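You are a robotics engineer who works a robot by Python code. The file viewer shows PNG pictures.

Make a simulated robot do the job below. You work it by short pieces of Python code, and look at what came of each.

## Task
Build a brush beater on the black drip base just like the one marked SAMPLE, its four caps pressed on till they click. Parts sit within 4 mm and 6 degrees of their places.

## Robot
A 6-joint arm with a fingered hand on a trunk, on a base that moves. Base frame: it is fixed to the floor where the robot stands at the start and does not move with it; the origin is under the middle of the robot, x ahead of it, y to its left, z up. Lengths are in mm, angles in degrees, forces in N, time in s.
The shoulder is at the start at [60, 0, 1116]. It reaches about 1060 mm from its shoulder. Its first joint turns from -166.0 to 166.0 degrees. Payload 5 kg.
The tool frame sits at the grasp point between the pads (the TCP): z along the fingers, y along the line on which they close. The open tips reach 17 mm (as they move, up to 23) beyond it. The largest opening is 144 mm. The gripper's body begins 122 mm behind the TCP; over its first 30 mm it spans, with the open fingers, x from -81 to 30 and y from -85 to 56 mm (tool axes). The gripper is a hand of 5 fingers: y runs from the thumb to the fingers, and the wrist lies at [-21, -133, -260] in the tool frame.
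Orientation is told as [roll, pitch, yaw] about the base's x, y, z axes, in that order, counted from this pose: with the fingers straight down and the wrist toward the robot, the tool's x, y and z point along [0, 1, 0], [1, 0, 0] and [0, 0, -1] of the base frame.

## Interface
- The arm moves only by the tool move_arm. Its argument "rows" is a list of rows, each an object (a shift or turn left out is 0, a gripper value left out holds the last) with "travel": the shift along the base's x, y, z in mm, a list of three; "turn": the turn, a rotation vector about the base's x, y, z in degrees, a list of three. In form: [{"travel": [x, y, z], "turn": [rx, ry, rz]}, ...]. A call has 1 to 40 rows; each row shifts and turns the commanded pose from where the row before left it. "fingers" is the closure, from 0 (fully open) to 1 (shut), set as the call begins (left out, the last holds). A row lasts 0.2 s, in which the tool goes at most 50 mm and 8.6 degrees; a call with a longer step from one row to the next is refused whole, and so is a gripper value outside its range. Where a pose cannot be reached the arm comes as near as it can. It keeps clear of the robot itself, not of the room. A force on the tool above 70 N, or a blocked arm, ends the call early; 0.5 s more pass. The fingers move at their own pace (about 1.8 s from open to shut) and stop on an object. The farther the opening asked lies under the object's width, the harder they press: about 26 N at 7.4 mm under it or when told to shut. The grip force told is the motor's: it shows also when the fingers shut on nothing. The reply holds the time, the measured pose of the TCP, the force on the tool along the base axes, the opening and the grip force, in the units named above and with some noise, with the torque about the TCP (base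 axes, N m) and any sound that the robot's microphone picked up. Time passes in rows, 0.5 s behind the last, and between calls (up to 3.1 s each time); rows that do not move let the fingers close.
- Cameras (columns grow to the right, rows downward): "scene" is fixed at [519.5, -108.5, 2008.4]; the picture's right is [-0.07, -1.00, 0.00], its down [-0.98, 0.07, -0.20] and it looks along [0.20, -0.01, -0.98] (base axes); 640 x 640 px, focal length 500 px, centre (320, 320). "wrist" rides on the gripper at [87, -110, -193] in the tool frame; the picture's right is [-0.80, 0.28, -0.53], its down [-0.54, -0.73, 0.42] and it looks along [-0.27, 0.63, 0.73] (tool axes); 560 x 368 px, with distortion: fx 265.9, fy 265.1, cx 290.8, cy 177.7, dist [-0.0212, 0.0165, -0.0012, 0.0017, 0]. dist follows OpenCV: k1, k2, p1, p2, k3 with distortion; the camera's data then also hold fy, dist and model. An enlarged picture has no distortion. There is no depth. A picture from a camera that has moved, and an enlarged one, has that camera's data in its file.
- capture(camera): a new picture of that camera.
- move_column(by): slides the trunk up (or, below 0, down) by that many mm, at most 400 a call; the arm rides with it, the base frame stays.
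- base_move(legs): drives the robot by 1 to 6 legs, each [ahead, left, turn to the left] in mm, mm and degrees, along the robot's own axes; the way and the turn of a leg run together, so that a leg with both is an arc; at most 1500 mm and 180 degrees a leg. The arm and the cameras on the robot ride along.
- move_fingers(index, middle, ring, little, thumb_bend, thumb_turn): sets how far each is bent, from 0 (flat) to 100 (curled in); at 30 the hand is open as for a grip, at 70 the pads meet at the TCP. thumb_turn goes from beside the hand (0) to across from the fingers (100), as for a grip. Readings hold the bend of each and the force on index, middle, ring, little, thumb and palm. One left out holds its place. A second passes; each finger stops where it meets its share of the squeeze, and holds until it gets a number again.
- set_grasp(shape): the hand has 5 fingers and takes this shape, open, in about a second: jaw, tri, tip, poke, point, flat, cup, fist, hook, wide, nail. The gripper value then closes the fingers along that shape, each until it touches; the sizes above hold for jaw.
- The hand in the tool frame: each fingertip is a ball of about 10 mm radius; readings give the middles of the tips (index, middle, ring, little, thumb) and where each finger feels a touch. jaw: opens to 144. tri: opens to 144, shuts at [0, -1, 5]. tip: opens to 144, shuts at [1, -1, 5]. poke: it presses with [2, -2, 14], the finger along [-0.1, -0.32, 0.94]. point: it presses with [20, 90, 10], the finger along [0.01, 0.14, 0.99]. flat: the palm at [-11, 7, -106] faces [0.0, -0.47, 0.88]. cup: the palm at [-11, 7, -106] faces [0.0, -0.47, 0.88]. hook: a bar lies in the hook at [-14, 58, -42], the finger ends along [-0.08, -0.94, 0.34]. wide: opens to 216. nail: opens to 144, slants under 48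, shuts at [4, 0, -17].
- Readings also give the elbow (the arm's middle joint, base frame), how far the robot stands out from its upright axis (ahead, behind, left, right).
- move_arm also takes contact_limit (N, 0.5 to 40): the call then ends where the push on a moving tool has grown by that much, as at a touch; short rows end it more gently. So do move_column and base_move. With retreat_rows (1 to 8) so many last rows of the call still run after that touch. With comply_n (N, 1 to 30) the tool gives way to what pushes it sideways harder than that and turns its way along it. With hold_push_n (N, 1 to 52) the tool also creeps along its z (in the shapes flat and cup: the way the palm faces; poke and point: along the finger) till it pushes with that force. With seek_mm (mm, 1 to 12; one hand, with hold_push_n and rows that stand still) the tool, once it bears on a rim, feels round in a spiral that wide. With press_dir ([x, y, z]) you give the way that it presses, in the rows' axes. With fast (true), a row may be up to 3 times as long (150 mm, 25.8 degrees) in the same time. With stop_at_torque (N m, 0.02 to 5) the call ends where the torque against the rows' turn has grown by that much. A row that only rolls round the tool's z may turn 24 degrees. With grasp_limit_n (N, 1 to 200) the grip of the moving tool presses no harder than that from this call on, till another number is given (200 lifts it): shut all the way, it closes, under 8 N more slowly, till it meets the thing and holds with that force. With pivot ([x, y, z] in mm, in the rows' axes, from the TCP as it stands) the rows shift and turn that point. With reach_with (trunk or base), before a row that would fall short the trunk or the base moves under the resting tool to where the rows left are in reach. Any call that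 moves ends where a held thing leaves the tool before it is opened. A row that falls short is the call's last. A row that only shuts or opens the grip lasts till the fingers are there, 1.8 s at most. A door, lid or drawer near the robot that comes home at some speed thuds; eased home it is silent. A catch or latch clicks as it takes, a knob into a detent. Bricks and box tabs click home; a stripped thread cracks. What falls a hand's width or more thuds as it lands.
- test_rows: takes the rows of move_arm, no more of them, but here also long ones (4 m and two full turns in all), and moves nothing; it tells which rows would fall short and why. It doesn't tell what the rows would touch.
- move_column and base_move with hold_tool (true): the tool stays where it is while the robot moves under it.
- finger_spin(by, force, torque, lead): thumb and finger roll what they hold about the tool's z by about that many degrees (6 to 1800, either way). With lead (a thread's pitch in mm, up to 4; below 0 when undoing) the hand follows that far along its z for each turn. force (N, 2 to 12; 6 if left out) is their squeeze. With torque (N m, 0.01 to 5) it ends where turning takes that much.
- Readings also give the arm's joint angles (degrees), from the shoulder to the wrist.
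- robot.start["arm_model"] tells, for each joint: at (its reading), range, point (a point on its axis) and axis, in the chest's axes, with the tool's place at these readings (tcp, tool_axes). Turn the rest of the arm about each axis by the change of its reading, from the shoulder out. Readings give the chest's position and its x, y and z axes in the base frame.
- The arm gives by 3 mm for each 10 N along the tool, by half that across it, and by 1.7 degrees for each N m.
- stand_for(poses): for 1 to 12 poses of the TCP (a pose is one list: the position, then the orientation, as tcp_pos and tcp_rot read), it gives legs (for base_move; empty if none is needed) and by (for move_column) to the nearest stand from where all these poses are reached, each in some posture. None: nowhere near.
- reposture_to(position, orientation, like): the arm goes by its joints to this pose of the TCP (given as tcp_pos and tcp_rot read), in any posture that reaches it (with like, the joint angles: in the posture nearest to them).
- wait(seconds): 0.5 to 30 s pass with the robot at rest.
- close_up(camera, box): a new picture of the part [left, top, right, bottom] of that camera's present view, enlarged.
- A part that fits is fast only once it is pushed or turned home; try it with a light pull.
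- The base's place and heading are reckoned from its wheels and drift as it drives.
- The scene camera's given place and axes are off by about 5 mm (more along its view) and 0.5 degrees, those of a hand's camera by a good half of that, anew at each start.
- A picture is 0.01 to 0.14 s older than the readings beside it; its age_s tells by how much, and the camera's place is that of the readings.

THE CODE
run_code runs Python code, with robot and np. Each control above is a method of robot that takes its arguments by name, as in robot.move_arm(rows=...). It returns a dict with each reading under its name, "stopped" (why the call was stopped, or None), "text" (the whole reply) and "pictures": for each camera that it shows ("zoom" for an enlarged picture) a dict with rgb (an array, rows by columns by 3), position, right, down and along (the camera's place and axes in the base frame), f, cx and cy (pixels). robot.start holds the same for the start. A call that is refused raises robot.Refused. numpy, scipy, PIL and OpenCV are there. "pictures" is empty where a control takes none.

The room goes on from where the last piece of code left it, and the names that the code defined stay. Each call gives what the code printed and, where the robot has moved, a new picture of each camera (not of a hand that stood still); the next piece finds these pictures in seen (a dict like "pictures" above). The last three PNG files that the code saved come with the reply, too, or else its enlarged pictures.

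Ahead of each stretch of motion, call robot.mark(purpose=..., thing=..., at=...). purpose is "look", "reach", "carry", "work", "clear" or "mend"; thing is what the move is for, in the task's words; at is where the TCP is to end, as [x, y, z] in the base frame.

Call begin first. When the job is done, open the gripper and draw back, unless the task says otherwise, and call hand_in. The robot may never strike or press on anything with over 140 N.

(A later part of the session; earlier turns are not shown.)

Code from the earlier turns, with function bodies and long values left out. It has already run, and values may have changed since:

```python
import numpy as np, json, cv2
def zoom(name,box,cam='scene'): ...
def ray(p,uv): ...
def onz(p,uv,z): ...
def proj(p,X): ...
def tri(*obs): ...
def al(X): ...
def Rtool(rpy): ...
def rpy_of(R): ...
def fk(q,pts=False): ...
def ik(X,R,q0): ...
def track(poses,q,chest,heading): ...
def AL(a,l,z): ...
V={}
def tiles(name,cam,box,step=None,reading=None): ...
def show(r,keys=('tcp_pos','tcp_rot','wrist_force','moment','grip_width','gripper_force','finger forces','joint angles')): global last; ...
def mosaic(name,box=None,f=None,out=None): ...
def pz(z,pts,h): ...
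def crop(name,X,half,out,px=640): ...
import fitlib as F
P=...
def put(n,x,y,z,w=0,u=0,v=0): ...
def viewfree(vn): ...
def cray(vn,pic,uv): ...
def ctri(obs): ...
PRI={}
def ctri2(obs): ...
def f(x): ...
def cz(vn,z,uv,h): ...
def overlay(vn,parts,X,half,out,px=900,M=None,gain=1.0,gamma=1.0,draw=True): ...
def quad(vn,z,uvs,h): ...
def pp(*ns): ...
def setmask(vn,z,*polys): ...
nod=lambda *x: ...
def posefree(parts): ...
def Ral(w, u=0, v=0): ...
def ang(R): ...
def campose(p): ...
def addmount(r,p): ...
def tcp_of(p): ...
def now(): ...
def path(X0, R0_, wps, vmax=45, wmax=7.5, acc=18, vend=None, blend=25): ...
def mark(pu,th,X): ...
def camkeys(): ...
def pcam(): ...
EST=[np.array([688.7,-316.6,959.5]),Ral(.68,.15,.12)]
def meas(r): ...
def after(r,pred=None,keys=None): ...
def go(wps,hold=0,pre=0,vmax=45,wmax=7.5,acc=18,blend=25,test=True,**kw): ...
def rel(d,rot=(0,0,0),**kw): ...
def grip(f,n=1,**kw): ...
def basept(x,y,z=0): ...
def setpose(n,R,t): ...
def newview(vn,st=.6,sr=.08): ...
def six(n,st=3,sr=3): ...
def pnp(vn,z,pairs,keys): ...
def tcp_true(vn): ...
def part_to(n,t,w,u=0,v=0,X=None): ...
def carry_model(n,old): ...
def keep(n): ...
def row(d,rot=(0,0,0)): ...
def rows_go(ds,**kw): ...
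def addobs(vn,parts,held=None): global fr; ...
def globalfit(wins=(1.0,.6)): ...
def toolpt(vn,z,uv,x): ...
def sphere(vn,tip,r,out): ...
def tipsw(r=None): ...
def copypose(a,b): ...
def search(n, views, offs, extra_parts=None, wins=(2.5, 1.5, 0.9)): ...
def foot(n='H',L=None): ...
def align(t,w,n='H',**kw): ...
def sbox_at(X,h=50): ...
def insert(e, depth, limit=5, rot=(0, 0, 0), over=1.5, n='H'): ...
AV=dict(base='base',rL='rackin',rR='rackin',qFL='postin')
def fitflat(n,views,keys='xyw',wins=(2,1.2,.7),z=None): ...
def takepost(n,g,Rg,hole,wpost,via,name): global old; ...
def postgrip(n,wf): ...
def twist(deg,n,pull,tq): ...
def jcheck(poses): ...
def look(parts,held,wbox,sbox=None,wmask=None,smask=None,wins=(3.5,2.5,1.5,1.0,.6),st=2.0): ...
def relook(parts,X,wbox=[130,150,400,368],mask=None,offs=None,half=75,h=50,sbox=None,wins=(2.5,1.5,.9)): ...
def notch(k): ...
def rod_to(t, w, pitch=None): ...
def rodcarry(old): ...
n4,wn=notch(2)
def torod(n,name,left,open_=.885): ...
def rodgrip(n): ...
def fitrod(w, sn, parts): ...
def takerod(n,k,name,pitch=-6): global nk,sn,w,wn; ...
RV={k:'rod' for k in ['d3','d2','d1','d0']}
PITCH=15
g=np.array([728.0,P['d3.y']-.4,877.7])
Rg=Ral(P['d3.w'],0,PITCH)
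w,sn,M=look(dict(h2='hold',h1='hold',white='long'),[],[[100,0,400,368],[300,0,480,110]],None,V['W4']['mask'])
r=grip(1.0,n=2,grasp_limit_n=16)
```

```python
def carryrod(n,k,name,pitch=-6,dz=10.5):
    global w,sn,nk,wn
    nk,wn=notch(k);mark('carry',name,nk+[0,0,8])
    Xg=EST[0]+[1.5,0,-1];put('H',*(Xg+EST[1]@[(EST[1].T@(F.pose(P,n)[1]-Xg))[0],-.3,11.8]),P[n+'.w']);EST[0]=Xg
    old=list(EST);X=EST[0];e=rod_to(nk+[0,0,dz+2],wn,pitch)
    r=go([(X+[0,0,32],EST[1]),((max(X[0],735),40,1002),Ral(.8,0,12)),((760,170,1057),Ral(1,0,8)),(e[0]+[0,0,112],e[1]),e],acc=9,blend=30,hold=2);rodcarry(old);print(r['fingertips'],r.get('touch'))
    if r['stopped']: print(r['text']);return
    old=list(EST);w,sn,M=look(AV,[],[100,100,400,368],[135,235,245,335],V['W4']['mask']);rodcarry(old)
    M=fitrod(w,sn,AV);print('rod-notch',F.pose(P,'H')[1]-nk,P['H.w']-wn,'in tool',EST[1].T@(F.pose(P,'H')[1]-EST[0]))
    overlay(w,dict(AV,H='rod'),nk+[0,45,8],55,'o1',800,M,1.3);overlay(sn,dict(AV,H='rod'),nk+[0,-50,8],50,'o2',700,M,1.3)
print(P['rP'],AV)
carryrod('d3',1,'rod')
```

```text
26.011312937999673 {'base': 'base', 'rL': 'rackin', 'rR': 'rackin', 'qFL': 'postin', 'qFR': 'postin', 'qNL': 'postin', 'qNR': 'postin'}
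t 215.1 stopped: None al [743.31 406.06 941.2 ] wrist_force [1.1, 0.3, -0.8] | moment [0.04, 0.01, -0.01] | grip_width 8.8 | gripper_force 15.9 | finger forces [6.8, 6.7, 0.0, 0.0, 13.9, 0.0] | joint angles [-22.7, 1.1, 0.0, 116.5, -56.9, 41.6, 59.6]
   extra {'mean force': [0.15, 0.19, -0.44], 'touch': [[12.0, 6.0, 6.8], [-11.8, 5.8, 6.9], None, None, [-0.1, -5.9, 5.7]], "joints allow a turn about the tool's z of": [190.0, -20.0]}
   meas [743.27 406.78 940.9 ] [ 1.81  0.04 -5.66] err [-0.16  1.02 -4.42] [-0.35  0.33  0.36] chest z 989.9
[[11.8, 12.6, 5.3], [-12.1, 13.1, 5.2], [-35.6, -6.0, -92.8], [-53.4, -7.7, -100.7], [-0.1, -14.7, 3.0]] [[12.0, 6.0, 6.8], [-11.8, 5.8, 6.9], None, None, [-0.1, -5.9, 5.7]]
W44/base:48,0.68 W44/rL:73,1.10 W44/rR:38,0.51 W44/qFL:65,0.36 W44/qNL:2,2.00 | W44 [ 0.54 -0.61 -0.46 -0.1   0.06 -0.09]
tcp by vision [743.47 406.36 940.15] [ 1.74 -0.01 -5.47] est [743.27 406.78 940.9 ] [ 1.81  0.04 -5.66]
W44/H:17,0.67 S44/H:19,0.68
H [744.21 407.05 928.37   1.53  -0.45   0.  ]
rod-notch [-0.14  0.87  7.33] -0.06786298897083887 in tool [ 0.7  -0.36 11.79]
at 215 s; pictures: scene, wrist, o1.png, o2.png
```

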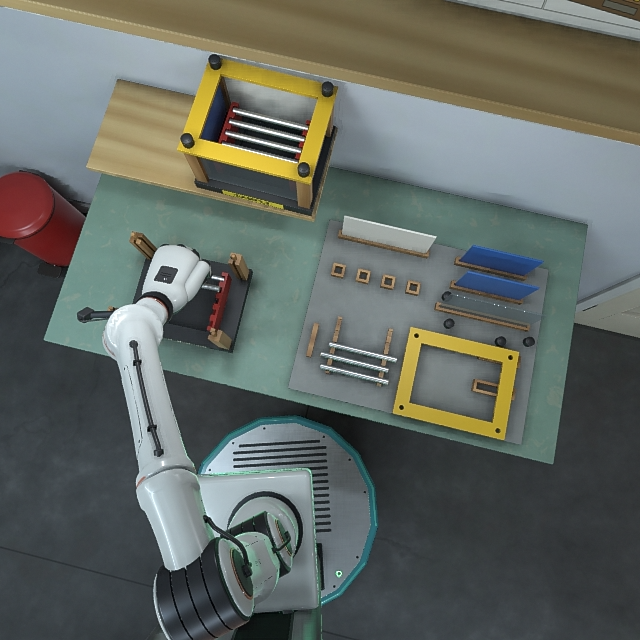

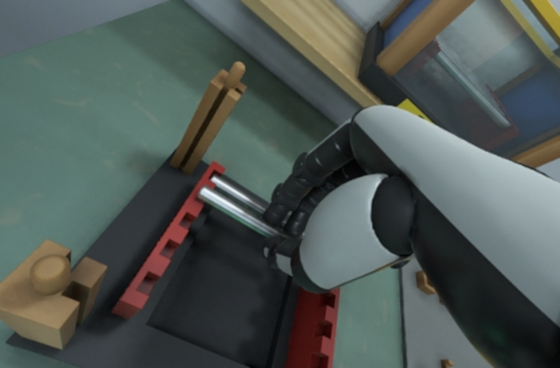

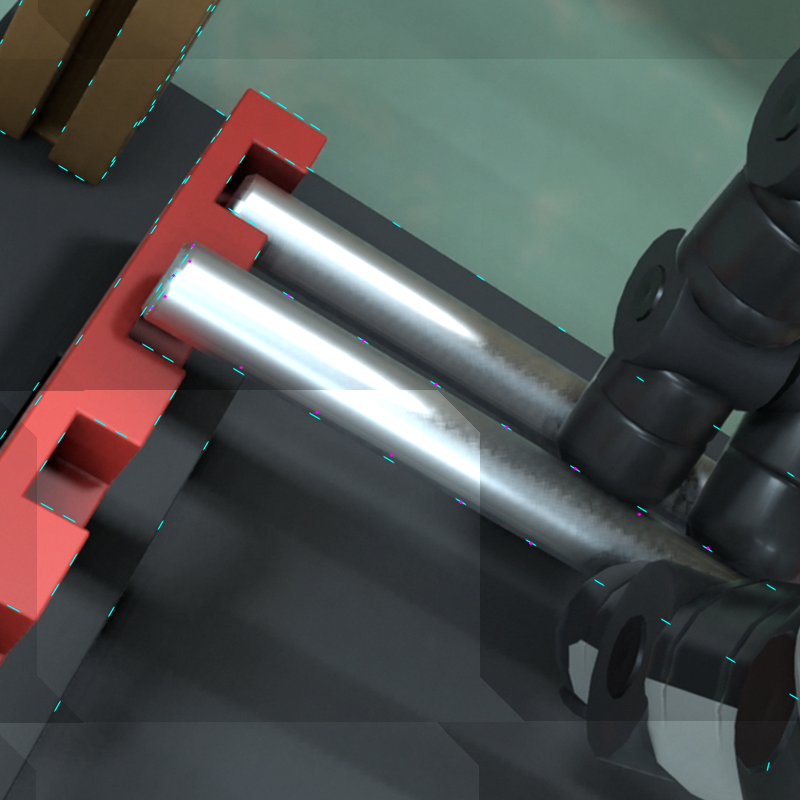

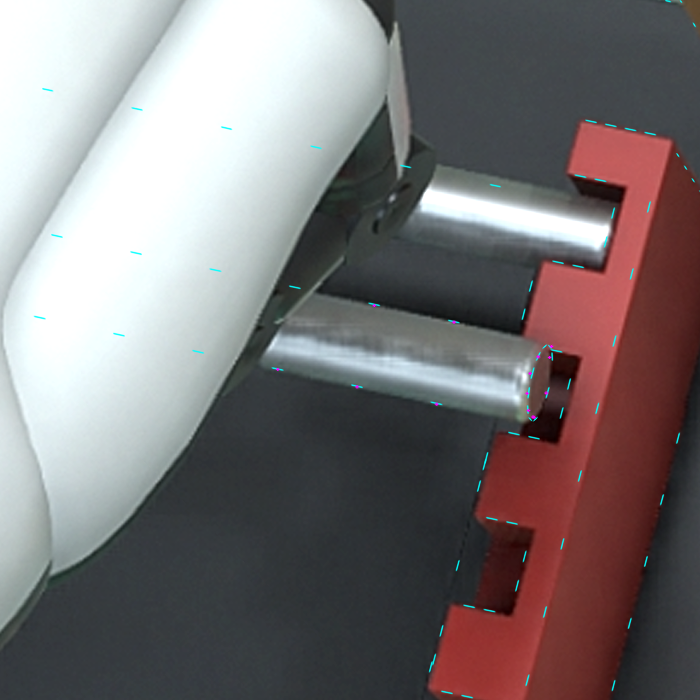

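```python
def lowerrod(depth=15.5):
    e=F.pose(P,'H')[1]-nk;old=list(EST);z0=EST[0][2]
    ds=[([-e[0],-e[1],-.3],(-P['H.u']*.7,0,wn-P['H.w']))];rem=e[2]+7.2+.7-.3
    st=[1.5,2]
    while rem>0:
        d=min(st.pop(0) if st else 2.5,rem);ds.append([0,0,-d]);rem-=d
    r=rows_go(ds,contact_limit=4);rodcarry(old);print('down',z0-EST[0][2],'rod z',P['H.z'],r['fingertips'],r.get('touch'))
lowerrod()
```

```text
t 217.3 stopped: stopped in row 8: the force on the tool changed by as much as was asked; the commanded pose now lies on the row's line, as far along as the tool got al [742.37 406.39 931.  ] wrist_force [1.3, -0.6, 0.1] | moment [-0.03, -0.07, 0.01] | grip_width 8.8 | gripper_force 15.9 | finger forces [7.4, 10.5, 0.0, 0.1, 12.8, 0.1] | joint angles [-22.5, 1.2, 0.0, 118.1, -58.7, 39.5, 63.0]
   extra {'touch': [[11.7, 6.3, 6.4], [-11.7, 9.7, 7.1], None, None, [0.4, -6.3, 6.3]], "joints allow a turn about the tool's z of": [190.0, -20.0], 'stopped in row 8': "the force on the tool changed by as much as was asked; the commanded pose now lies on the row's line, as far along as the tool got"}
   meas [742.36 405.88 930.95] [ 1.82  0.53 -5.93] err [-1.25  0.39  6.02] [ 0.21 -0.46  0.03] chest z 989.9
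down 9.203705049953669 rod z 919.1829308741244 [[11.8, 12.6, 5.3], [-12.1, 13.1, 5.2], [-35.6, -6.0, -92.8], [-53.4, -7.7, -100.7], [-0.1, -14.7, 3.0]] [[11.7, 6.3, 6.4], [-11.7, 9.7, 7.1], None, None, [0.4, -6.3, 6.3]]
at 217 s; pictures: scene, wrist
```

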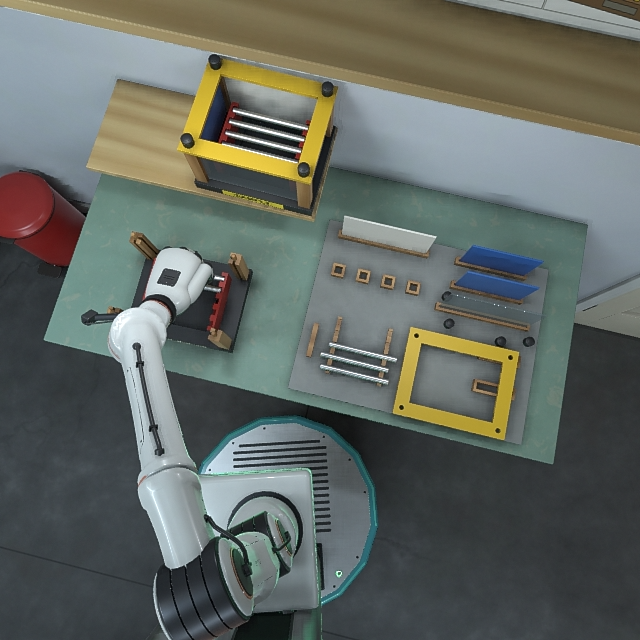

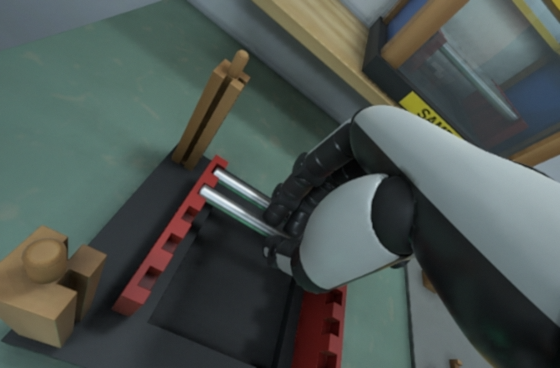

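```python
NB={'d2':'d1','d1':'d0'}
def rodgrip(n):
    x=(P[n+'.x']+P[NB[n]+'.x'])/2+18.8 if n in NB else P[n+'.x']+2.0
    return np.array([x,P[n+'.y']-.4,877.7 if n in NB else 877.0]),Ral(P[n+'.w'],0,PITCH)
def torod(n,name,left,open_=.9):
    mark('clear','rod',EST[0]+[0,0,110])
    grip(open_)
    g,Rg=rodgrip(n);mark('reach',name,g);X=EST[0]
    go([(X+[0,0,118],EST[1]),((760,200,1045),Ral(1,0,8)),(g+[12,20,90],Rg),(g+[0,0,14],Rg)],acc=13,blend=35,hold=1);print(last['fingertips'])
    w,sn,M=look(dict(h2='hold',h1='hold',white='long'),[],[[100,0,400,368],[300,0,480,110]],None,V['W4']['mask'])
    RV={k:'rod' for k in left}
    for k in left: fitflat(k,{w:RV},wins=(2.5,1.5,1,.7))
    overlay(w,RV,g+[0,20,0],80,'o1',700);tiles(sn,'scene',[135,235,245,335]);overlay(sn,AV,basept(0,0,45),110,'o2',800,draw=False)
torod('d2','rod',['d2','d1','d0'],.905);print(tipsw())
```

```text
t 218.3 stopped: None al [741.6  405.52 931.8 ] wrist_force [-0.4, 0.3, 1.3] | moment [-0.05, -0.05, -0.02] | grip_width 13.0 | gripper_force 0.0 | finger forces [1.6, 4.3, 0.1, 0.0, 0.2, 0.0] | joint angles [-22.5, 1.2, 0.0, 118.1, -58.5, 39.5, 62.8]
   extra {'mean force': [0.44, 0.23, 1.09], 'touch': [[10.1, 15.7, 10.0], [-14.5, 15.9, 10.3], None, None, None], "joints allow a turn about the tool's z of": [190.0, -20.0]}
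   meas [741.59 404.91 931.27] [ 1.81  0.53 -6.03] err [-0.77 -0.97  0.33] [-0.   -0.1  -0.02] chest z 989.9
   tips [[11.6, 15.1, 6.3], [-11.9, 15.6, 4.7], [-35.6, -6.0, -92.8], [-53.4, -7.7, -100.7], [-0.4, -15.8, 2.5]]
t 222.8 stopped: None al [700.85 -14.04 892.5 ] wrist_force [-0.7, 0.0, -0.1] | moment [0.01, 0.0, 0.03] | grip_width 13.1 | gripper_force 0.0 | finger forces [0.0, 0.1, 0.1, 0.1, 0.1, 0.0] | joint angles [37.7, -1.4, 0.0, 120.8, -0.7, 47.3, -40.3]
   extra {"joints allow a turn about the tool's z of": [240.0, -100.0]}
   meas [700.67 -14.52 891.34] [ 0.33  0.06 15.27] err [-0.71 -0.44 -0.36] [ 0.06  0.27 -0.  ] chest z 991.5
[[11.2, 17.7, 5.8], [-12.0, 16.6, 6.2], [-34.6, -9.6, -78.4], [-52.0, -12.6, -87.8], [-0.1, -17.7, 4.0]]
W45/h2:53,0.25 W45/h1:53,0.32 W45/white:20,0.37 | W45 [ 1.28  0.13  0.29 -0.02 -0.03 -0.07]
tcp by vision [701.79 -15.   890.54] [ 0.2   0.13 15.31] est [701.03 -14.3  891.52] [ 0.32  0.03 15.13]
W45/d2:19,0.20 d2 [696.22 -13.68 866.88   0.42   0.     0.  ]
W45/d1:28,0.38 d1 [668.98  -0.04 866.88   0.13   0.     0.  ]
W45/d0:37,0.14 d0 [642.51  -4.85 866.88   0.44   0.     0.  ]
[[716.71  -3.01 877.77]
 [715.61 -26.22 877.61]
 [683.07 -14.45 888.82]]
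at 223 s; pictures: scene, wrist, o1.png, o2.png
```

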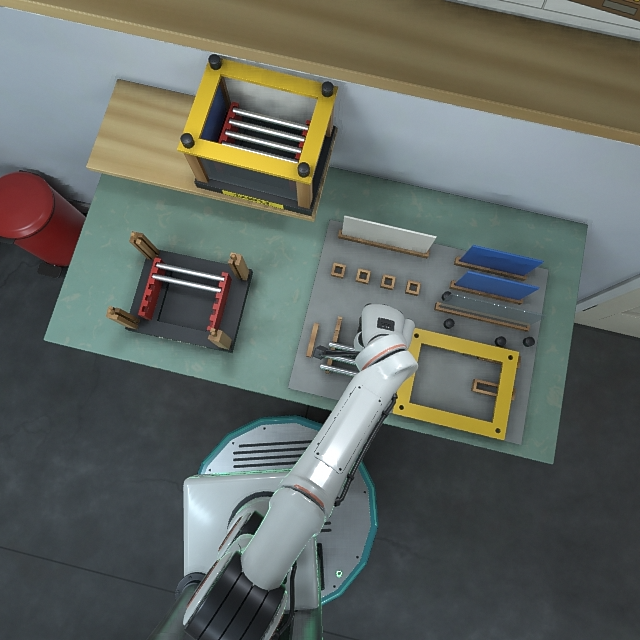

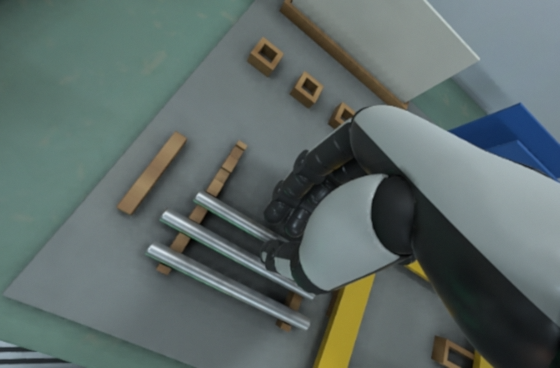

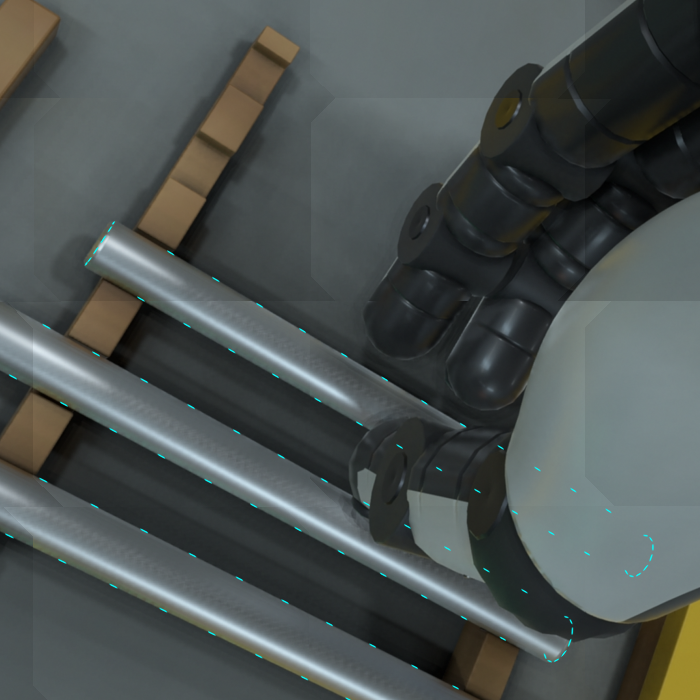

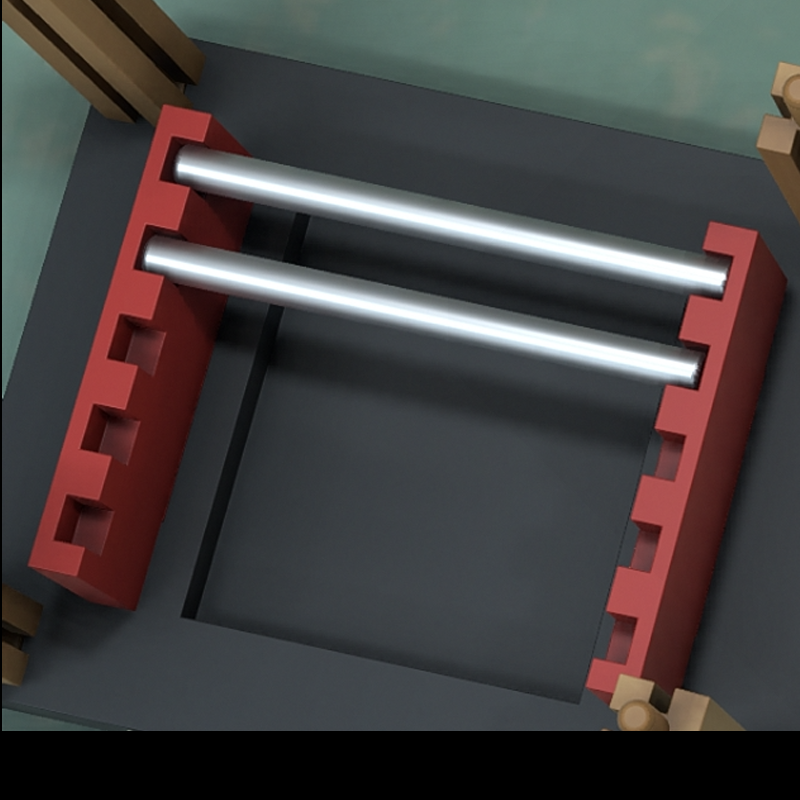

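```python
def pinchrod(n,dx=.8,dz=-3):
    g,Rg=rodgrip(n);g=g+[dx,0,0]
    r=go([(g+[0,0,6],Rg),(g+[0,0,dz],Rg)],acc=4,blend=2,contact_limit=9);print(r['fingertips'],r.get('touch'));print(tipsw())
    r=grip(1.0,n=2,grasp_limit_n=16);tc=r.get('touch');print(tc);print(tipsw())
    ft=r['fingertips']
    ok=tc and tc[4] and tc[0] and tc[1] and (tc[4][2]-ft[4][2])+(tc[0][2]-ft[0][2]+tc[1][2]-ft[1][2])/2<5
    print('ok',ok);return ok
ok=pinchrod('d2')
if ok: carryrod('d2',0,'rod')
```

```text
t 224.0 stopped: None al [702.41 -13.65 878.7 ] wrist_force [0.8, 0.1, 6.4] | moment [0.05, 0.0, -0.01] | grip_width 14.0 | gripper_force 0.1 | finger forces [2.1, 0.0, 0.0, 0.0, 5.5, 0.1] | joint angles [37.3, -0.8, 0.0, 122.1, 0.5, 44.1, -39.6]
   extra {'touch': [[7.5, 18.0, 17.4], None, None, None, [3.3, -18.3, 9.7]], "joints allow a turn about the tool's z of": [240.0, -100.0]}
   meas [702.4  -14.35 879.19] [ 0.14 -0.26 14.66] err [ 0.21 -0.28  4.49] [-0.33 -0.34 -0.23] chest z 991.6
[[12.4, 16.5, 6.2], [-12.0, 16.6, 6.2], [-34.6, -9.6, -78.4], [-52.0, -12.6, -87.8], [-0.1, -17.7, 4.0]] [[7.5, 18.0, 17.4], None, None, None, [3.3, -18.3, 9.7]]
[[716.2   -1.26 866.42]
 [716.37 -25.66 866.49]
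 [683.71 -13.81 877.26]]
t 225.5 stopped: None al [702.24 -12.45 878.8 ] wrist_force [-0.2, 0.0, 3.8] | moment [-0.03, -0.02, -0.04] | grip_width 9.0 | gripper_force 16.2 | finger forces [6.7, 7.0, 0.0, 0.0, 14.6, 0.0] | joint angles [37.3, -0.8, 0.0, 122.3, 0.6, 44.0, -39.7]
   extra {'mean force': [1.25, -0.01, 4.64], 'touch': [[12.0, 3.5, 6.4], [-11.9, 3.5, 7.0], None, None, [-0.3, -7.8, 5.3]], "joints allow a turn about the tool's z of": [240.0, -100.0]}
   meas [701.8  -13.27 878.24] [ 0.25 -0.32 14.58] err [-0.6   1.08 -0.95] [-0.03 -0.08  0.11] chest z 991.5
   tips [[12.0, 11.0, 4.8], [-12.4, 10.3, 5.7], [-34.7, -8.8, -88.0], [-51.1, -10.2, -96.1], [-0.2, -16.4, 3.9]]
[[12.0, 3.5, 6.4], [-11.9, 3.5, 7.0], None, None, [-0.3, -7.8, 5.3]]
[[710.62  -0.58 868.23]
 [709.84 -24.98 867.64]
 [684.39 -12.87 876.05]]
ok True
t 230.5 stopped: None al [715.82 405.1  943.5 ] wrist_force [0.8, 0.0, -1.0] | moment [-0.02, 0.01, 0.0] | grip_width 7.8 | gripper_force 16.0 | finger forces [6.1, 5.9, 0.0, 0.0, 12.1, 0.1] | joint angles [-24.8, -2.3, 0.0, 119.9, -58.1, 43.1, 61.5]
   extra {'mean force': [0.11, 0.02, -0.68], 'touch': [[11.9, 3.5, 6.6], [-12.1, 3.0, 7.2], None, None, [1.8, -7.7, 6.5]], "joints allow a turn about the tool's z of": [190.0, -20.0]}
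   meas [715.78 404.71 943.46] [ 1.66  0.28 -5.62] err [-1.63 -0.98 -1.84] [0.3  0.37 0.29] chest z 991.5
[[12.0, 11.0, 4.8], [-12.0, 10.7, 6.0], [-35.4, -7.3, -93.0], [-52.5, -6.6, -100.7], [0.6, -16.1, 2.5]] [[11.9, 3.5, 6.6], [-12.1, 3.0, 7.2], None, None, [1.8, -7.7, 6.5]]
W46/base:53,0.70 W46/rL:73,0.64 W46/rR:43,0.83 W46/qFL:56,0.47 W46/qNL:41,1.15 W46/qNR:9,0.48 | W46 [ 1.66  0.93 -0.33 -0.07  0.01 -0.12]
tcp by vision [717.21 404.74 943.15] [ 1.6   0.23 -5.53] est [715.78 404.71 943.46] [ 1.66  0.28 -5.62]
W46/H:16,0.74 S46/H:17,1.06
H [717.06 403.68 931.38   1.93   0.38   0.  ]
rod-notch [-1.3  -1.68 10.35] 0.33238967256681695 in tool [-1.08 -1.31 11.7 ]
at 231 s; pictures: scene, wrist, o1.png, o2.png
```

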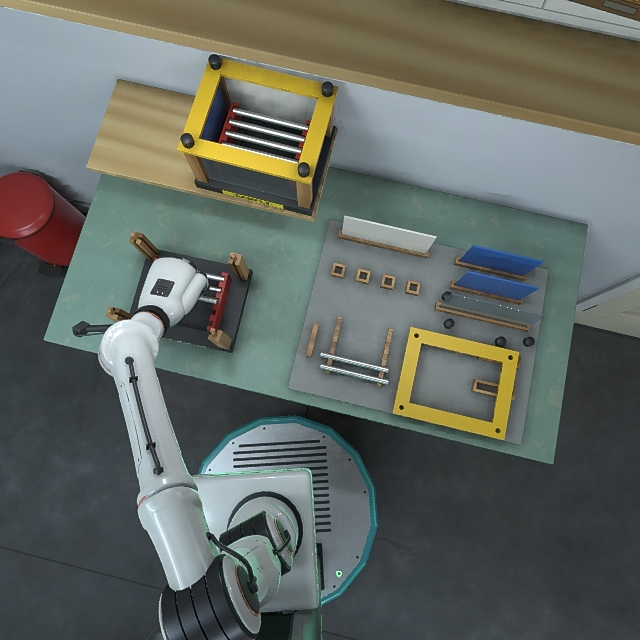

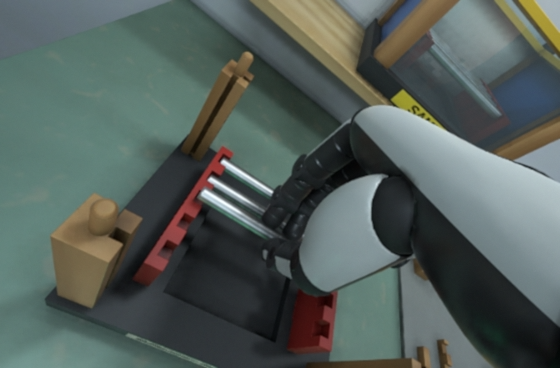

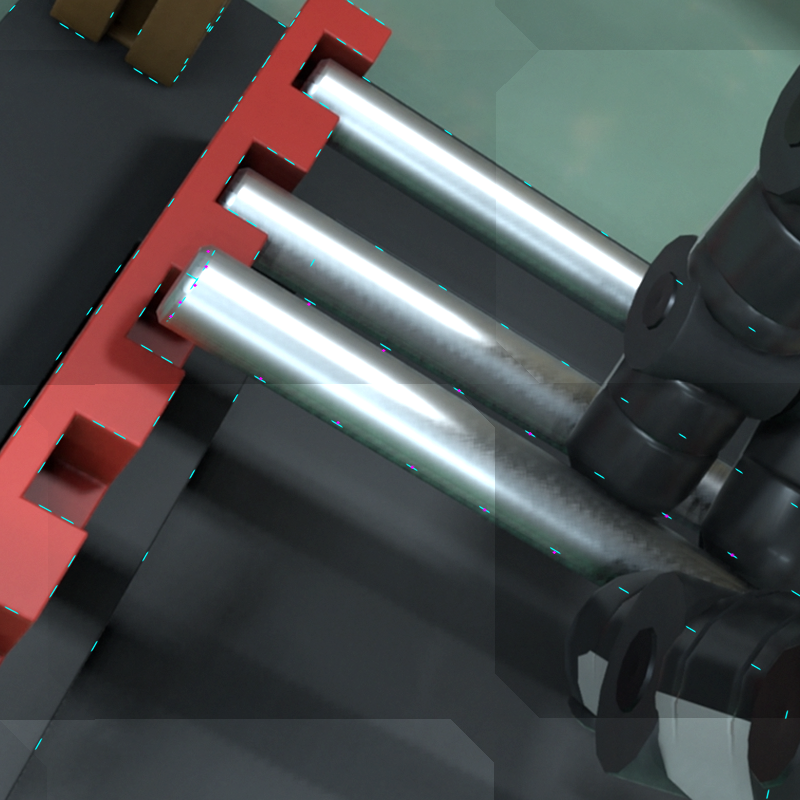

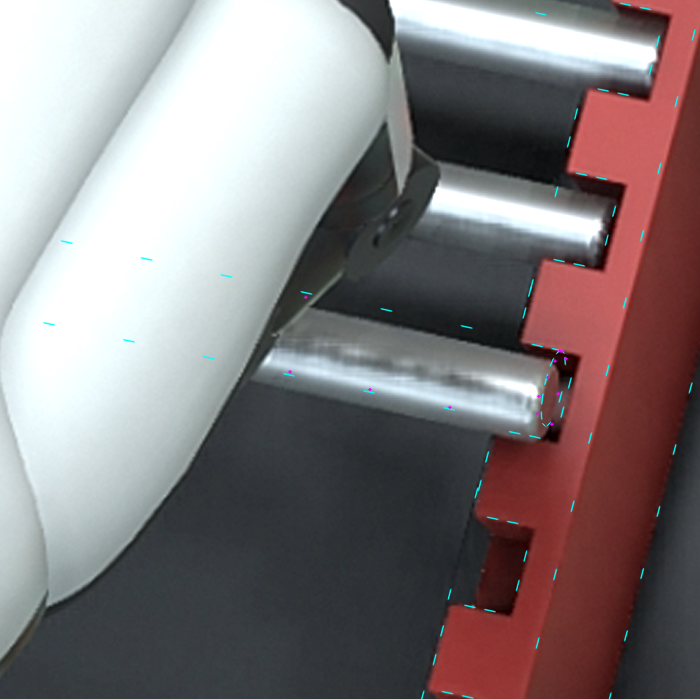

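```python
def fitrod(w,sn,parts):
    RH,tH=F.pose(P,'H');t=EST[1].T@(tH-EST[0]);t[2]=11.8;P['H.z']=(EST[0]+EST[1]@t)[2]
    p0=[P['H.'+k] for k in F.POSE];res=[]
    oc={vn:{k:v for k,v in parts.items() if k!='H'} for vn in(w,sn)};o={w:dict(H='rod'),sn:dict(H='rod')}
    for da,dl,dw in [(0,0,0),(1.5,0,0),(-1.5,0,0),(0,2,0),(0,-2,0),(-1,0,-1),(-1,0,1),(1,0,1),(1,0,-1),(-2.5,0,-1),(-1,1.5,-1),(0,0,-1.5),(0,0,1.5)]:
        put('H',*p0);P['H.x']+=da;P['H.y']+=dl;P['H.w']+=dw;six('H',3,2);PRI['H.u']=(p0[4],.3)
        for win in (1.3,.8):
            M=F.measure(P,V,o,win,occl=oc);F.solve(P,V,M,['H.x','H.y','H.w','H.u'],PRI,it=3,c=win*1.5)
        sc=sum(np.exp(-(F.resid(P,V,m)/1.5)**2).sum() for m in M)
        res.append((sc,[P['H.'+k] for k in F.POSE],M))
    res.sort(key=lambda a:-a[0]);best=res[0]
    for a in res[:6]: print(round(a[0],1),np.round(a[1],2))
    put('H',*best[1]);print(F.report(P,V,best[2]));pp('H');return best[2]
M=fitrod(w,sn,AV);print('rod-notch',F.pose(P,'H')[1]-nk,P['H.w']-wn,'in tool',EST[1].T@(F.pose(P,'H')[1]-EST[0]))
overlay(w,dict(AV,H='rod'),nk+[0,45,8],55,'o1',800,M,1.3);overlay(sn,dict(AV,H='rod'),nk+[0,-50,8],50,'o2',700,M,1.3)
```

```text
24.7 [715.61 404.12 931.28   1.27   0.65   0.  ]
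21.0 [715.71 404.05 931.28   1.1    0.47   0.  ]
18.7 [715.77 405.33 931.28   1.06   0.45   0.  ]
17.7 [717.92 403.65 931.28   1.28   0.24   0.  ]
17.1 [716.86 403.68 931.28   2.41   0.38   0.  ]
16.1 [715.09 403.8  931.28   0.4    0.36   0.  ]
W46/H:17,0.94 S46/H:20,0.45
H [715.61 404.12 931.28   1.27   0.65   0.  ]
rod-notch [-2.75 -1.23 10.25] -0.32492378301059044 in tool [-0.6  -2.76 11.66]
at 231 s; pictures: o1.png, o2.png
```

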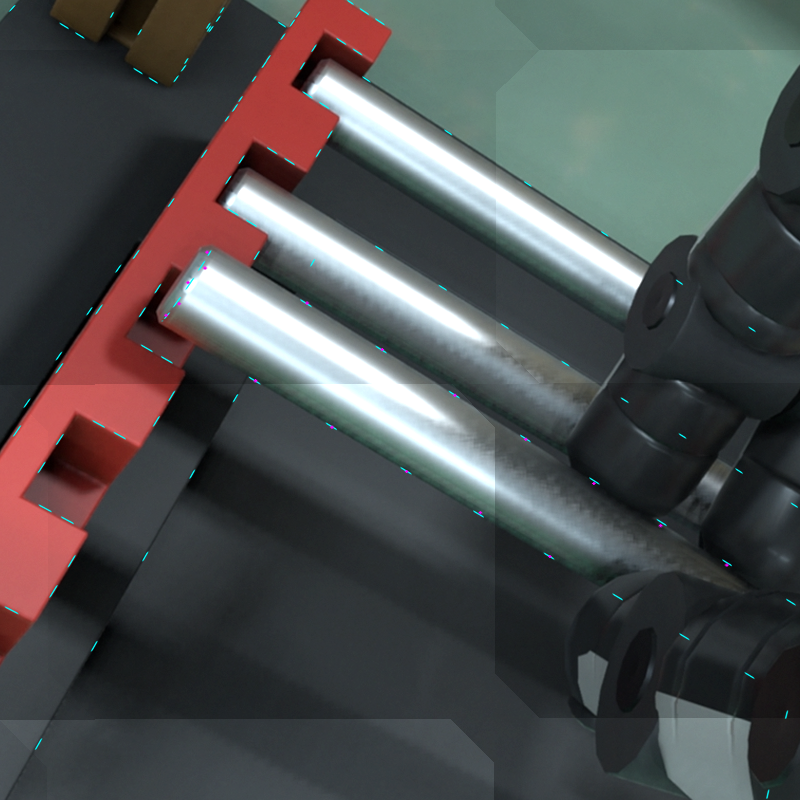

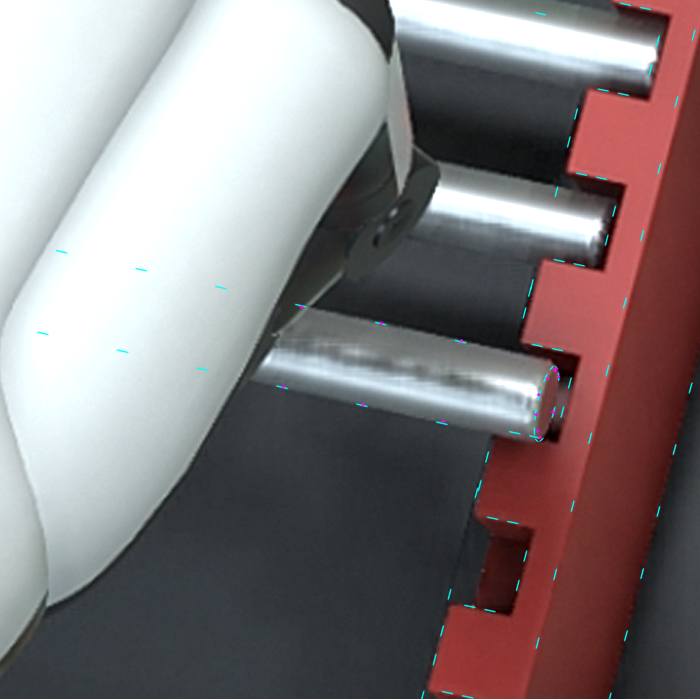

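```python
lowerrod()
```

```text
t 232.9 stopped: stopped in row 9: the force on the tool changed by as much as was asked; the commanded pose now lies on the row's line, as far along as the tool got al [718.88 406.7  931.6 ] wrist_force [-0.7, -0.3, 0.9] | moment [-0.05, -0.01, 0.04] | grip_width 7.9 | gripper_force 16.2 | finger forces [6.0, 7.8, 0.1, 0.0, 12.5, 0.1] | joint angles [-25.1, -0.9, 0.0, 120.2, -60.1, 42.3, 64.1]
   extra {'touch': [[11.6, 3.6, 6.6], [-12.2, 6.3, 7.8], None, None, [1.0, -7.9, 5.5]], "joints allow a turn about the tool's z of": [190.0, -20.0], 'stopped in row 9': "the force on the tool changed by as much as was asked; the commanded pose now lies on the row's line, as far along as the tool got"}
   meas [719.02 406.4  931.34] [ 1.71 -0.35 -5.76] err [-0.93  0.42  6.34] [-0.14 -0.22 -0.24] chest z 991.5
down 11.813161733428615 rod z 919.4666706936872 [[12.0, 11.0, 4.8], [-12.1, 11.3, 4.6], [-35.4, -7.3, -93.0], [-52.5, -6.6, -100.7], [0.6, -16.1, 2.5]] [[11.6, 3.6, 6.6], [-12.2, 6.3, 7.8], None, None, [1.0, -7.9, 5.5]]
at 233 s; pictures: scene, wrist
```

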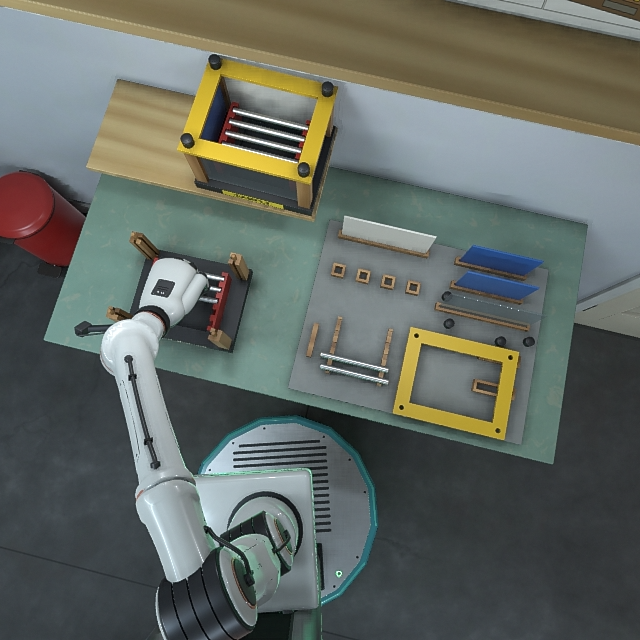

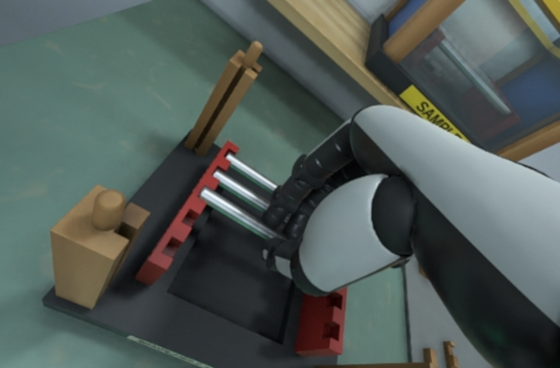

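```python
def torod(n,name,left,open_=.905):
    mark('clear','rod',EST[0]+[0,0,110])
    rows_go([[-1.2,0,1.0],[0,0,0]],fingers=open_)
    g,Rg=rodgrip(n);mark('reach',name,g);X=EST[0]
    go([(X+[0,0,118],EST[1]),((760,200,1045),Ral(1,0,8)),(g+[22,20,90],Rg),(g+[0,0,14],Rg)],acc=13,blend=35,hold=1);print(last['fingertips'])
    w,sn,M=look(dict(h2='hold',h1='hold',white='long'),[],[[100,0,400,368],[300,0,480,110]],None,V['W4']['mask'])
    RV={k:'rod' for k in left}
    for k in left: fitflat(k,{w:RV},wins=(2.5,1.5,1,.7))
    overlay(w,RV,g+[0,20,0],80,'o1',700);tiles(sn,'scene',[135,235,245,335]);overlay(sn,AV,basept(0,0,45),110,'o2',800,draw=False)
torod('d1','rod',['d1','d0']);print(tipsw())
```

```text
t 233.7 stopped: None al [717.32 406.   933.1 ] wrist_force [-1.0, 0.3, 0.5] | moment [-0.02, -0.01, -0.04] | grip_width 12.4 | gripper_force 0.1 | finger forces [1.6, 2.9, 0.0, 0.0, 0.0, 0.1] | joint angles [-25.2, -0.9, 0.0, 120.2, -60.1, 42.5, 64.1]
   extra {'touch': [[9.9, 13.9, 11.0], [-15.1, 13.6, 11.1], None, None, None], "joints allow a turn about the tool's z of": [190.0, -20.0]}
   meas [717.86 406.58 932.79] [ 1.71 -0.33 -5.75] err [0.04 0.18 0.45] [0.02 0.01 0.01] chest z 991.5
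t 238.2 stopped: None al [673.5    1.41 892.1 ] wrist_force [0.8, -0.3, -0.4] | moment [0.02, 0.01, 0.01] | grip_width 14.4 | gripper_force 0.0 | finger forces [0.1, 0.0, 0.0, 0.0, 0.0, 0.0] | joint angles [36.9, -6.3, 0.0, 125.9, -0.7, 46.8, -39.3]
   extra {"joints allow a turn about the tool's z of": [240.0, -100.0]}
   meas [673.61   1.25 891.98] [ 0.16  0.22 15.1 ] err [-0.94  1.69  0.28] [0.23 0.1  0.01] chest z 990.7
[[12.3, 17.1, 4.8], [-11.9, 18.2, 5.3], [-35.1, -10.5, -78.9], [-51.9, -11.9, -88.2], [0.1, -18.2, 4.0]]
W47/h2:52,0.29 W47/h1:46,0.25 W47/white:17,0.29 | W47 [ 1.23  0.01 -1.16  0.   -0.02 -0.07]
tcp by vision [674.94   1.04 890.73] [ 0.1   0.21 15.18] est [673.61   1.25 891.98] [ 0.16  0.22 15.1 ]
W47/d1:20,0.21 d1 [668.58  -0.04 866.88   0.45   0.     0.  ]
W47/d0:32,0.44 d0 [642.45  -4.85 866.88   0.4    0.     0.  ]
[[689.58  14.11 879.13]
 [690.54 -10.09 878.26]
 [655.74   1.83 889.1 ]]
at 238 s; pictures: scene, wrist, o1.png, o2.png
```

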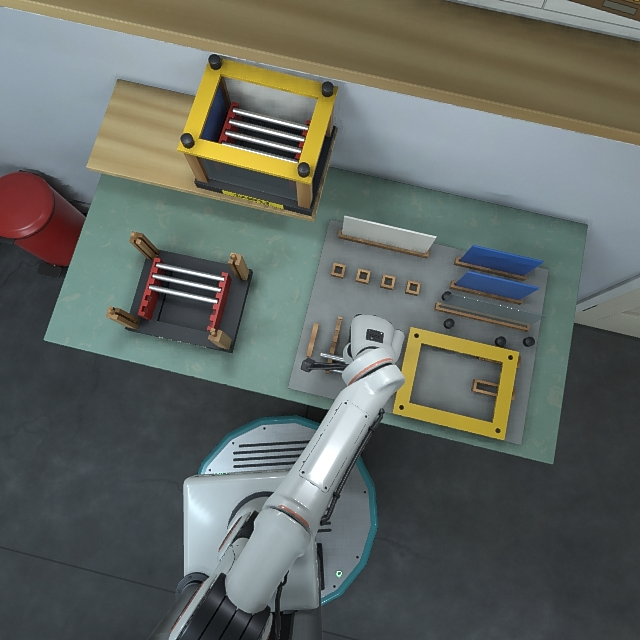

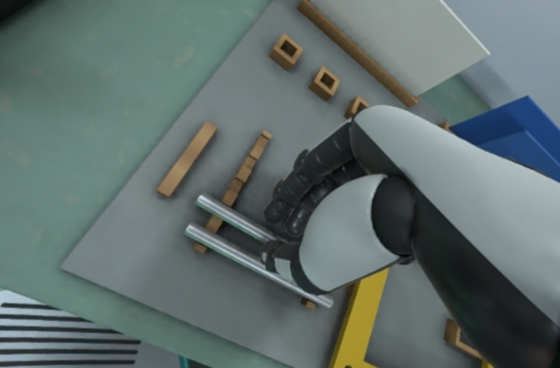

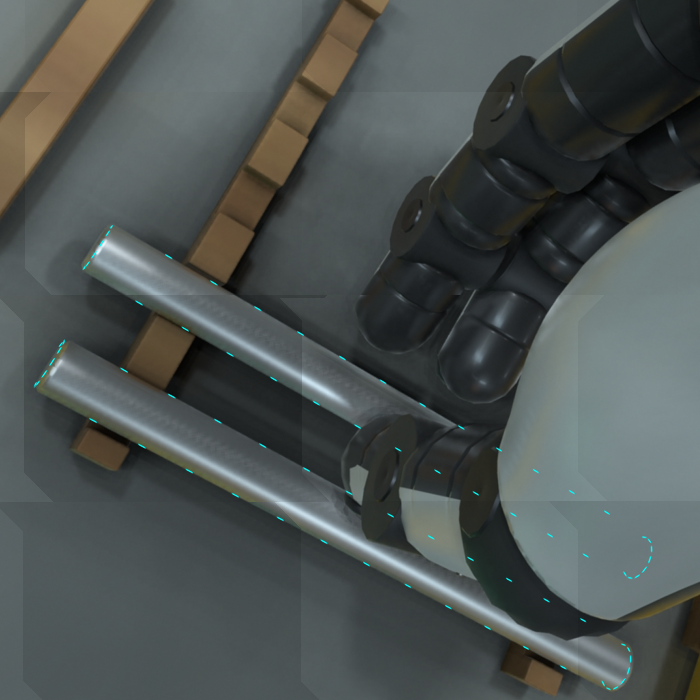

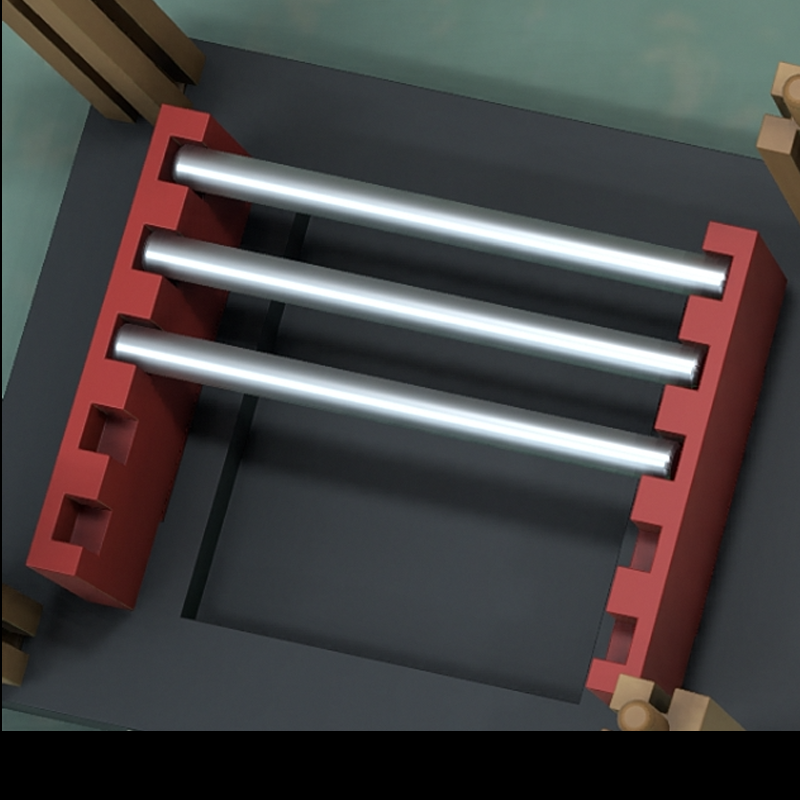

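```python
def carryrod(n,k,name,pitch=-6,dz=10.5):
    global w,sn,nk,wn
    nk,wn=notch(k);mark('carry',name,nk+[0,0,8]);tc=last['touch'];ty=((tc[0][1]+tc[1][1])/2+tc[4][1])/2-.4
    Xg=EST[0]+[1.2,0,-1];put('H',*(Xg+EST[1]@[(EST[1].T@(F.pose(P,n)[1]-Xg))[0],ty,11.8]),P[n+'.w']);EST[0]=Xg
    old=list(EST);X=EST[0];e=rod_to(nk+[0,0,dz+2],wn,pitch)
    r=go([(X+[0,0,32],EST[1]),((max(X[0],735),40,1002),Ral(.8,0,12)),((760,170,1057),Ral(1,0,8)),(e[0]+[0,0,112],e[1]),e],acc=9,blend=30,hold=2);rodcarry(old);print(r['fingertips'],r.get('touch'))
    if r['stopped']: print(r['text']);return
    old=list(EST);w,sn,M=look(AV,[],[100,100,400,368],[135,235,245,335],V['W4']['mask']);rodcarry(old)
    M=fitrod(w,sn,AV);print('rod-notch',F.pose(P,'H')[1]-nk,P['H.w']-wn,'in tool',EST[1].T@(F.pose(P,'H')[1]-EST[0]))
    overlay(w,dict(AV,H='rod'),nk+[0,45,8],55,'o1',800,M,1.3);overlay(sn,dict(AV,H='rod'),nk+[0,-50,8],50,'o2',700,M,1.3)
ok=pinchrod('d1',dx=.6,dz=-3.3)
if ok: carryrod('d1',-1,'rod')
```

```text
t 239.6 stopped: None al [674.51  -1.1  878.7 ] wrist_force [0.3, 1.1, 8.8] | moment [0.04, 0.11, -0.01] | grip_width 14.2 | gripper_force 0.1 | finger forces [1.1, 0.1, 0.1, 0.1, 10.8, 0.1] | joint angles [37.0, -5.1, 0.0, 126.7, 0.4, 44.2, -39.7]
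   extra {'touch': [[5.9, 17.4, 16.8], None, None, None, [3.1, -17.9, 9.0]], "joints allow a turn about the tool's z of": [230.0, -100.0]}
   meas [674.04  -1.23 878.4 ] [ 0.62 -0.27 15.  ] err [-0.88 -0.79  4.  ] [-0.23  0.01  0.2 ] chest z 990.8
[[12.2, 16.1, 5.0], [-11.9, 18.2, 5.3], [-35.1, -10.5, -78.9], [-51.9, -11.9, -88.2], [0.1, -18.2, 4.0]] [[5.9, 17.4, 16.8], None, None, None, [3.1, -17.9, 9.0]]
[[687.58  11.8  866.84]
 [689.79 -12.28 866.05]
 [654.84  -0.65 876.71]]
t 241.3 stopped: None al [674.19  -1.1  878.7 ] wrist_force [-0.3, 1.2, 7.5] | moment [0.02, 0.01, 0.01] | grip_width 6.5 | gripper_force 15.9 | finger forces [7.5, 6.6, 0.0, 0.0, 16.9, 0.0] | joint angles [37.0, -5.2, 0.0, 126.9, 0.4, 44.1, -39.7]
   extra {'mean force': [0.42, 0.57, 7.87], 'touch': [[13.1, 4.4, 7.3], [-11.6, 3.8, 6.7], None, None, [0.9, -7.3, 4.7]], "joints allow a turn about the tool's z of": [230.0, -100.0]}
   meas [673.73  -1.81 878.  ] [ 0.58 -0.42 14.95] err [-0.31 -0.58 -0.4 ] [-0.16 -0.06 -0.01] chest z 990.7
   tips [[12.1, 11.5, 6.4], [-12.2, 11.3, 5.2], [-35.9, -9.2, -88.9], [-50.4, -8.9, -96.6], [-0.7, -16.3, 4.6]]
[[13.1, 4.4, 7.3], [-11.6, 3.8, 6.7], None, None, [0.9, -7.3, 4.7]]
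[[682.62  11.34 866.46]
 [683.01 -12.96 867.75]
 [656.38  -1.72 875.43]]
ok True
t 246.3 stopped: None al [692.19 403.17 942.6 ] wrist_force [-0.1, 0.0, -0.9] | moment [0.01, 0.02, 0.01] | grip_width 6.3 | gripper_force 16.3 | finger forces [6.7, 6.7, 0.1, 0.0, 14.0, 0.0] | joint angles [-27.3, -5.2, 0.0, 123.1, -60.3, 44.8, 64.2]
   extra {'mean force': [0.1, -0.11, -0.59], 'touch': [[12.1, 4.2, 7.6], [-12.8, 3.8, 6.8], None, None, [0.1, -8.0, 5.3]], "joints allow a turn about the tool's z of": [190.0, -20.0]}
   meas [692.3 402.6 942.5] [ 1.64 -0.06 -5.99] err [-0.87 -0.41 -2.96] [ 0.01 -0.   -0.07] chest z 990.7
[[12.1, 11.5, 6.4], [-12.2, 11.3, 5.2], [-35.1, -5.6, -92.9], [-52.2, -7.6, -100.5], [-0.7, -16.3, 4.6]] [[12.1, 4.2, 7.6], [-12.8, 3.8, 6.8], None, None, [0.1, -8.0, 5.3]]
W48/base:49,1.47 W48/rL:70,1.39 W48/rR:27,0.62 W48/qFL:44,0.88 W48/qNL:28,0.67 W48/qNR:35,0.68 | W48 [ 0.54 -0.45  0.36  0.28  0.1   0.17]
tcp by vision [692.87 402.85 942.14] [ 1.84  0.2  -5.89] est [692.3 402.6 942.5] [ 1.64 -0.06 -5.99]
24.1 [691.47 405.13 930.2    1.85   0.24   0.  ]
22.1 [691.52 405.02 930.2    1.99   0.31   0.  ]
21.2 [692.24 405.09 930.2    1.09   0.21   0.  ]
21.1 [691.6  406.43 930.2    1.78   0.28   0.  ]
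19.5 [691.58 403.46 930.2    1.84   0.42   0.  ]
19.4 [691.63 405.1  930.2    1.78   0.38   0.  ]
W48/H:17,0.81 S48/H:18,0.60
H [691.47 405.13 930.2    1.85   0.24   0.  ]
rod-notch [-0.89  0.61  9.19] 0.25225110527313044 in tool [ 2.32 -2.55 11.74]
at 246 s; pictures: scene, wrist, o1.png, o2.png
```

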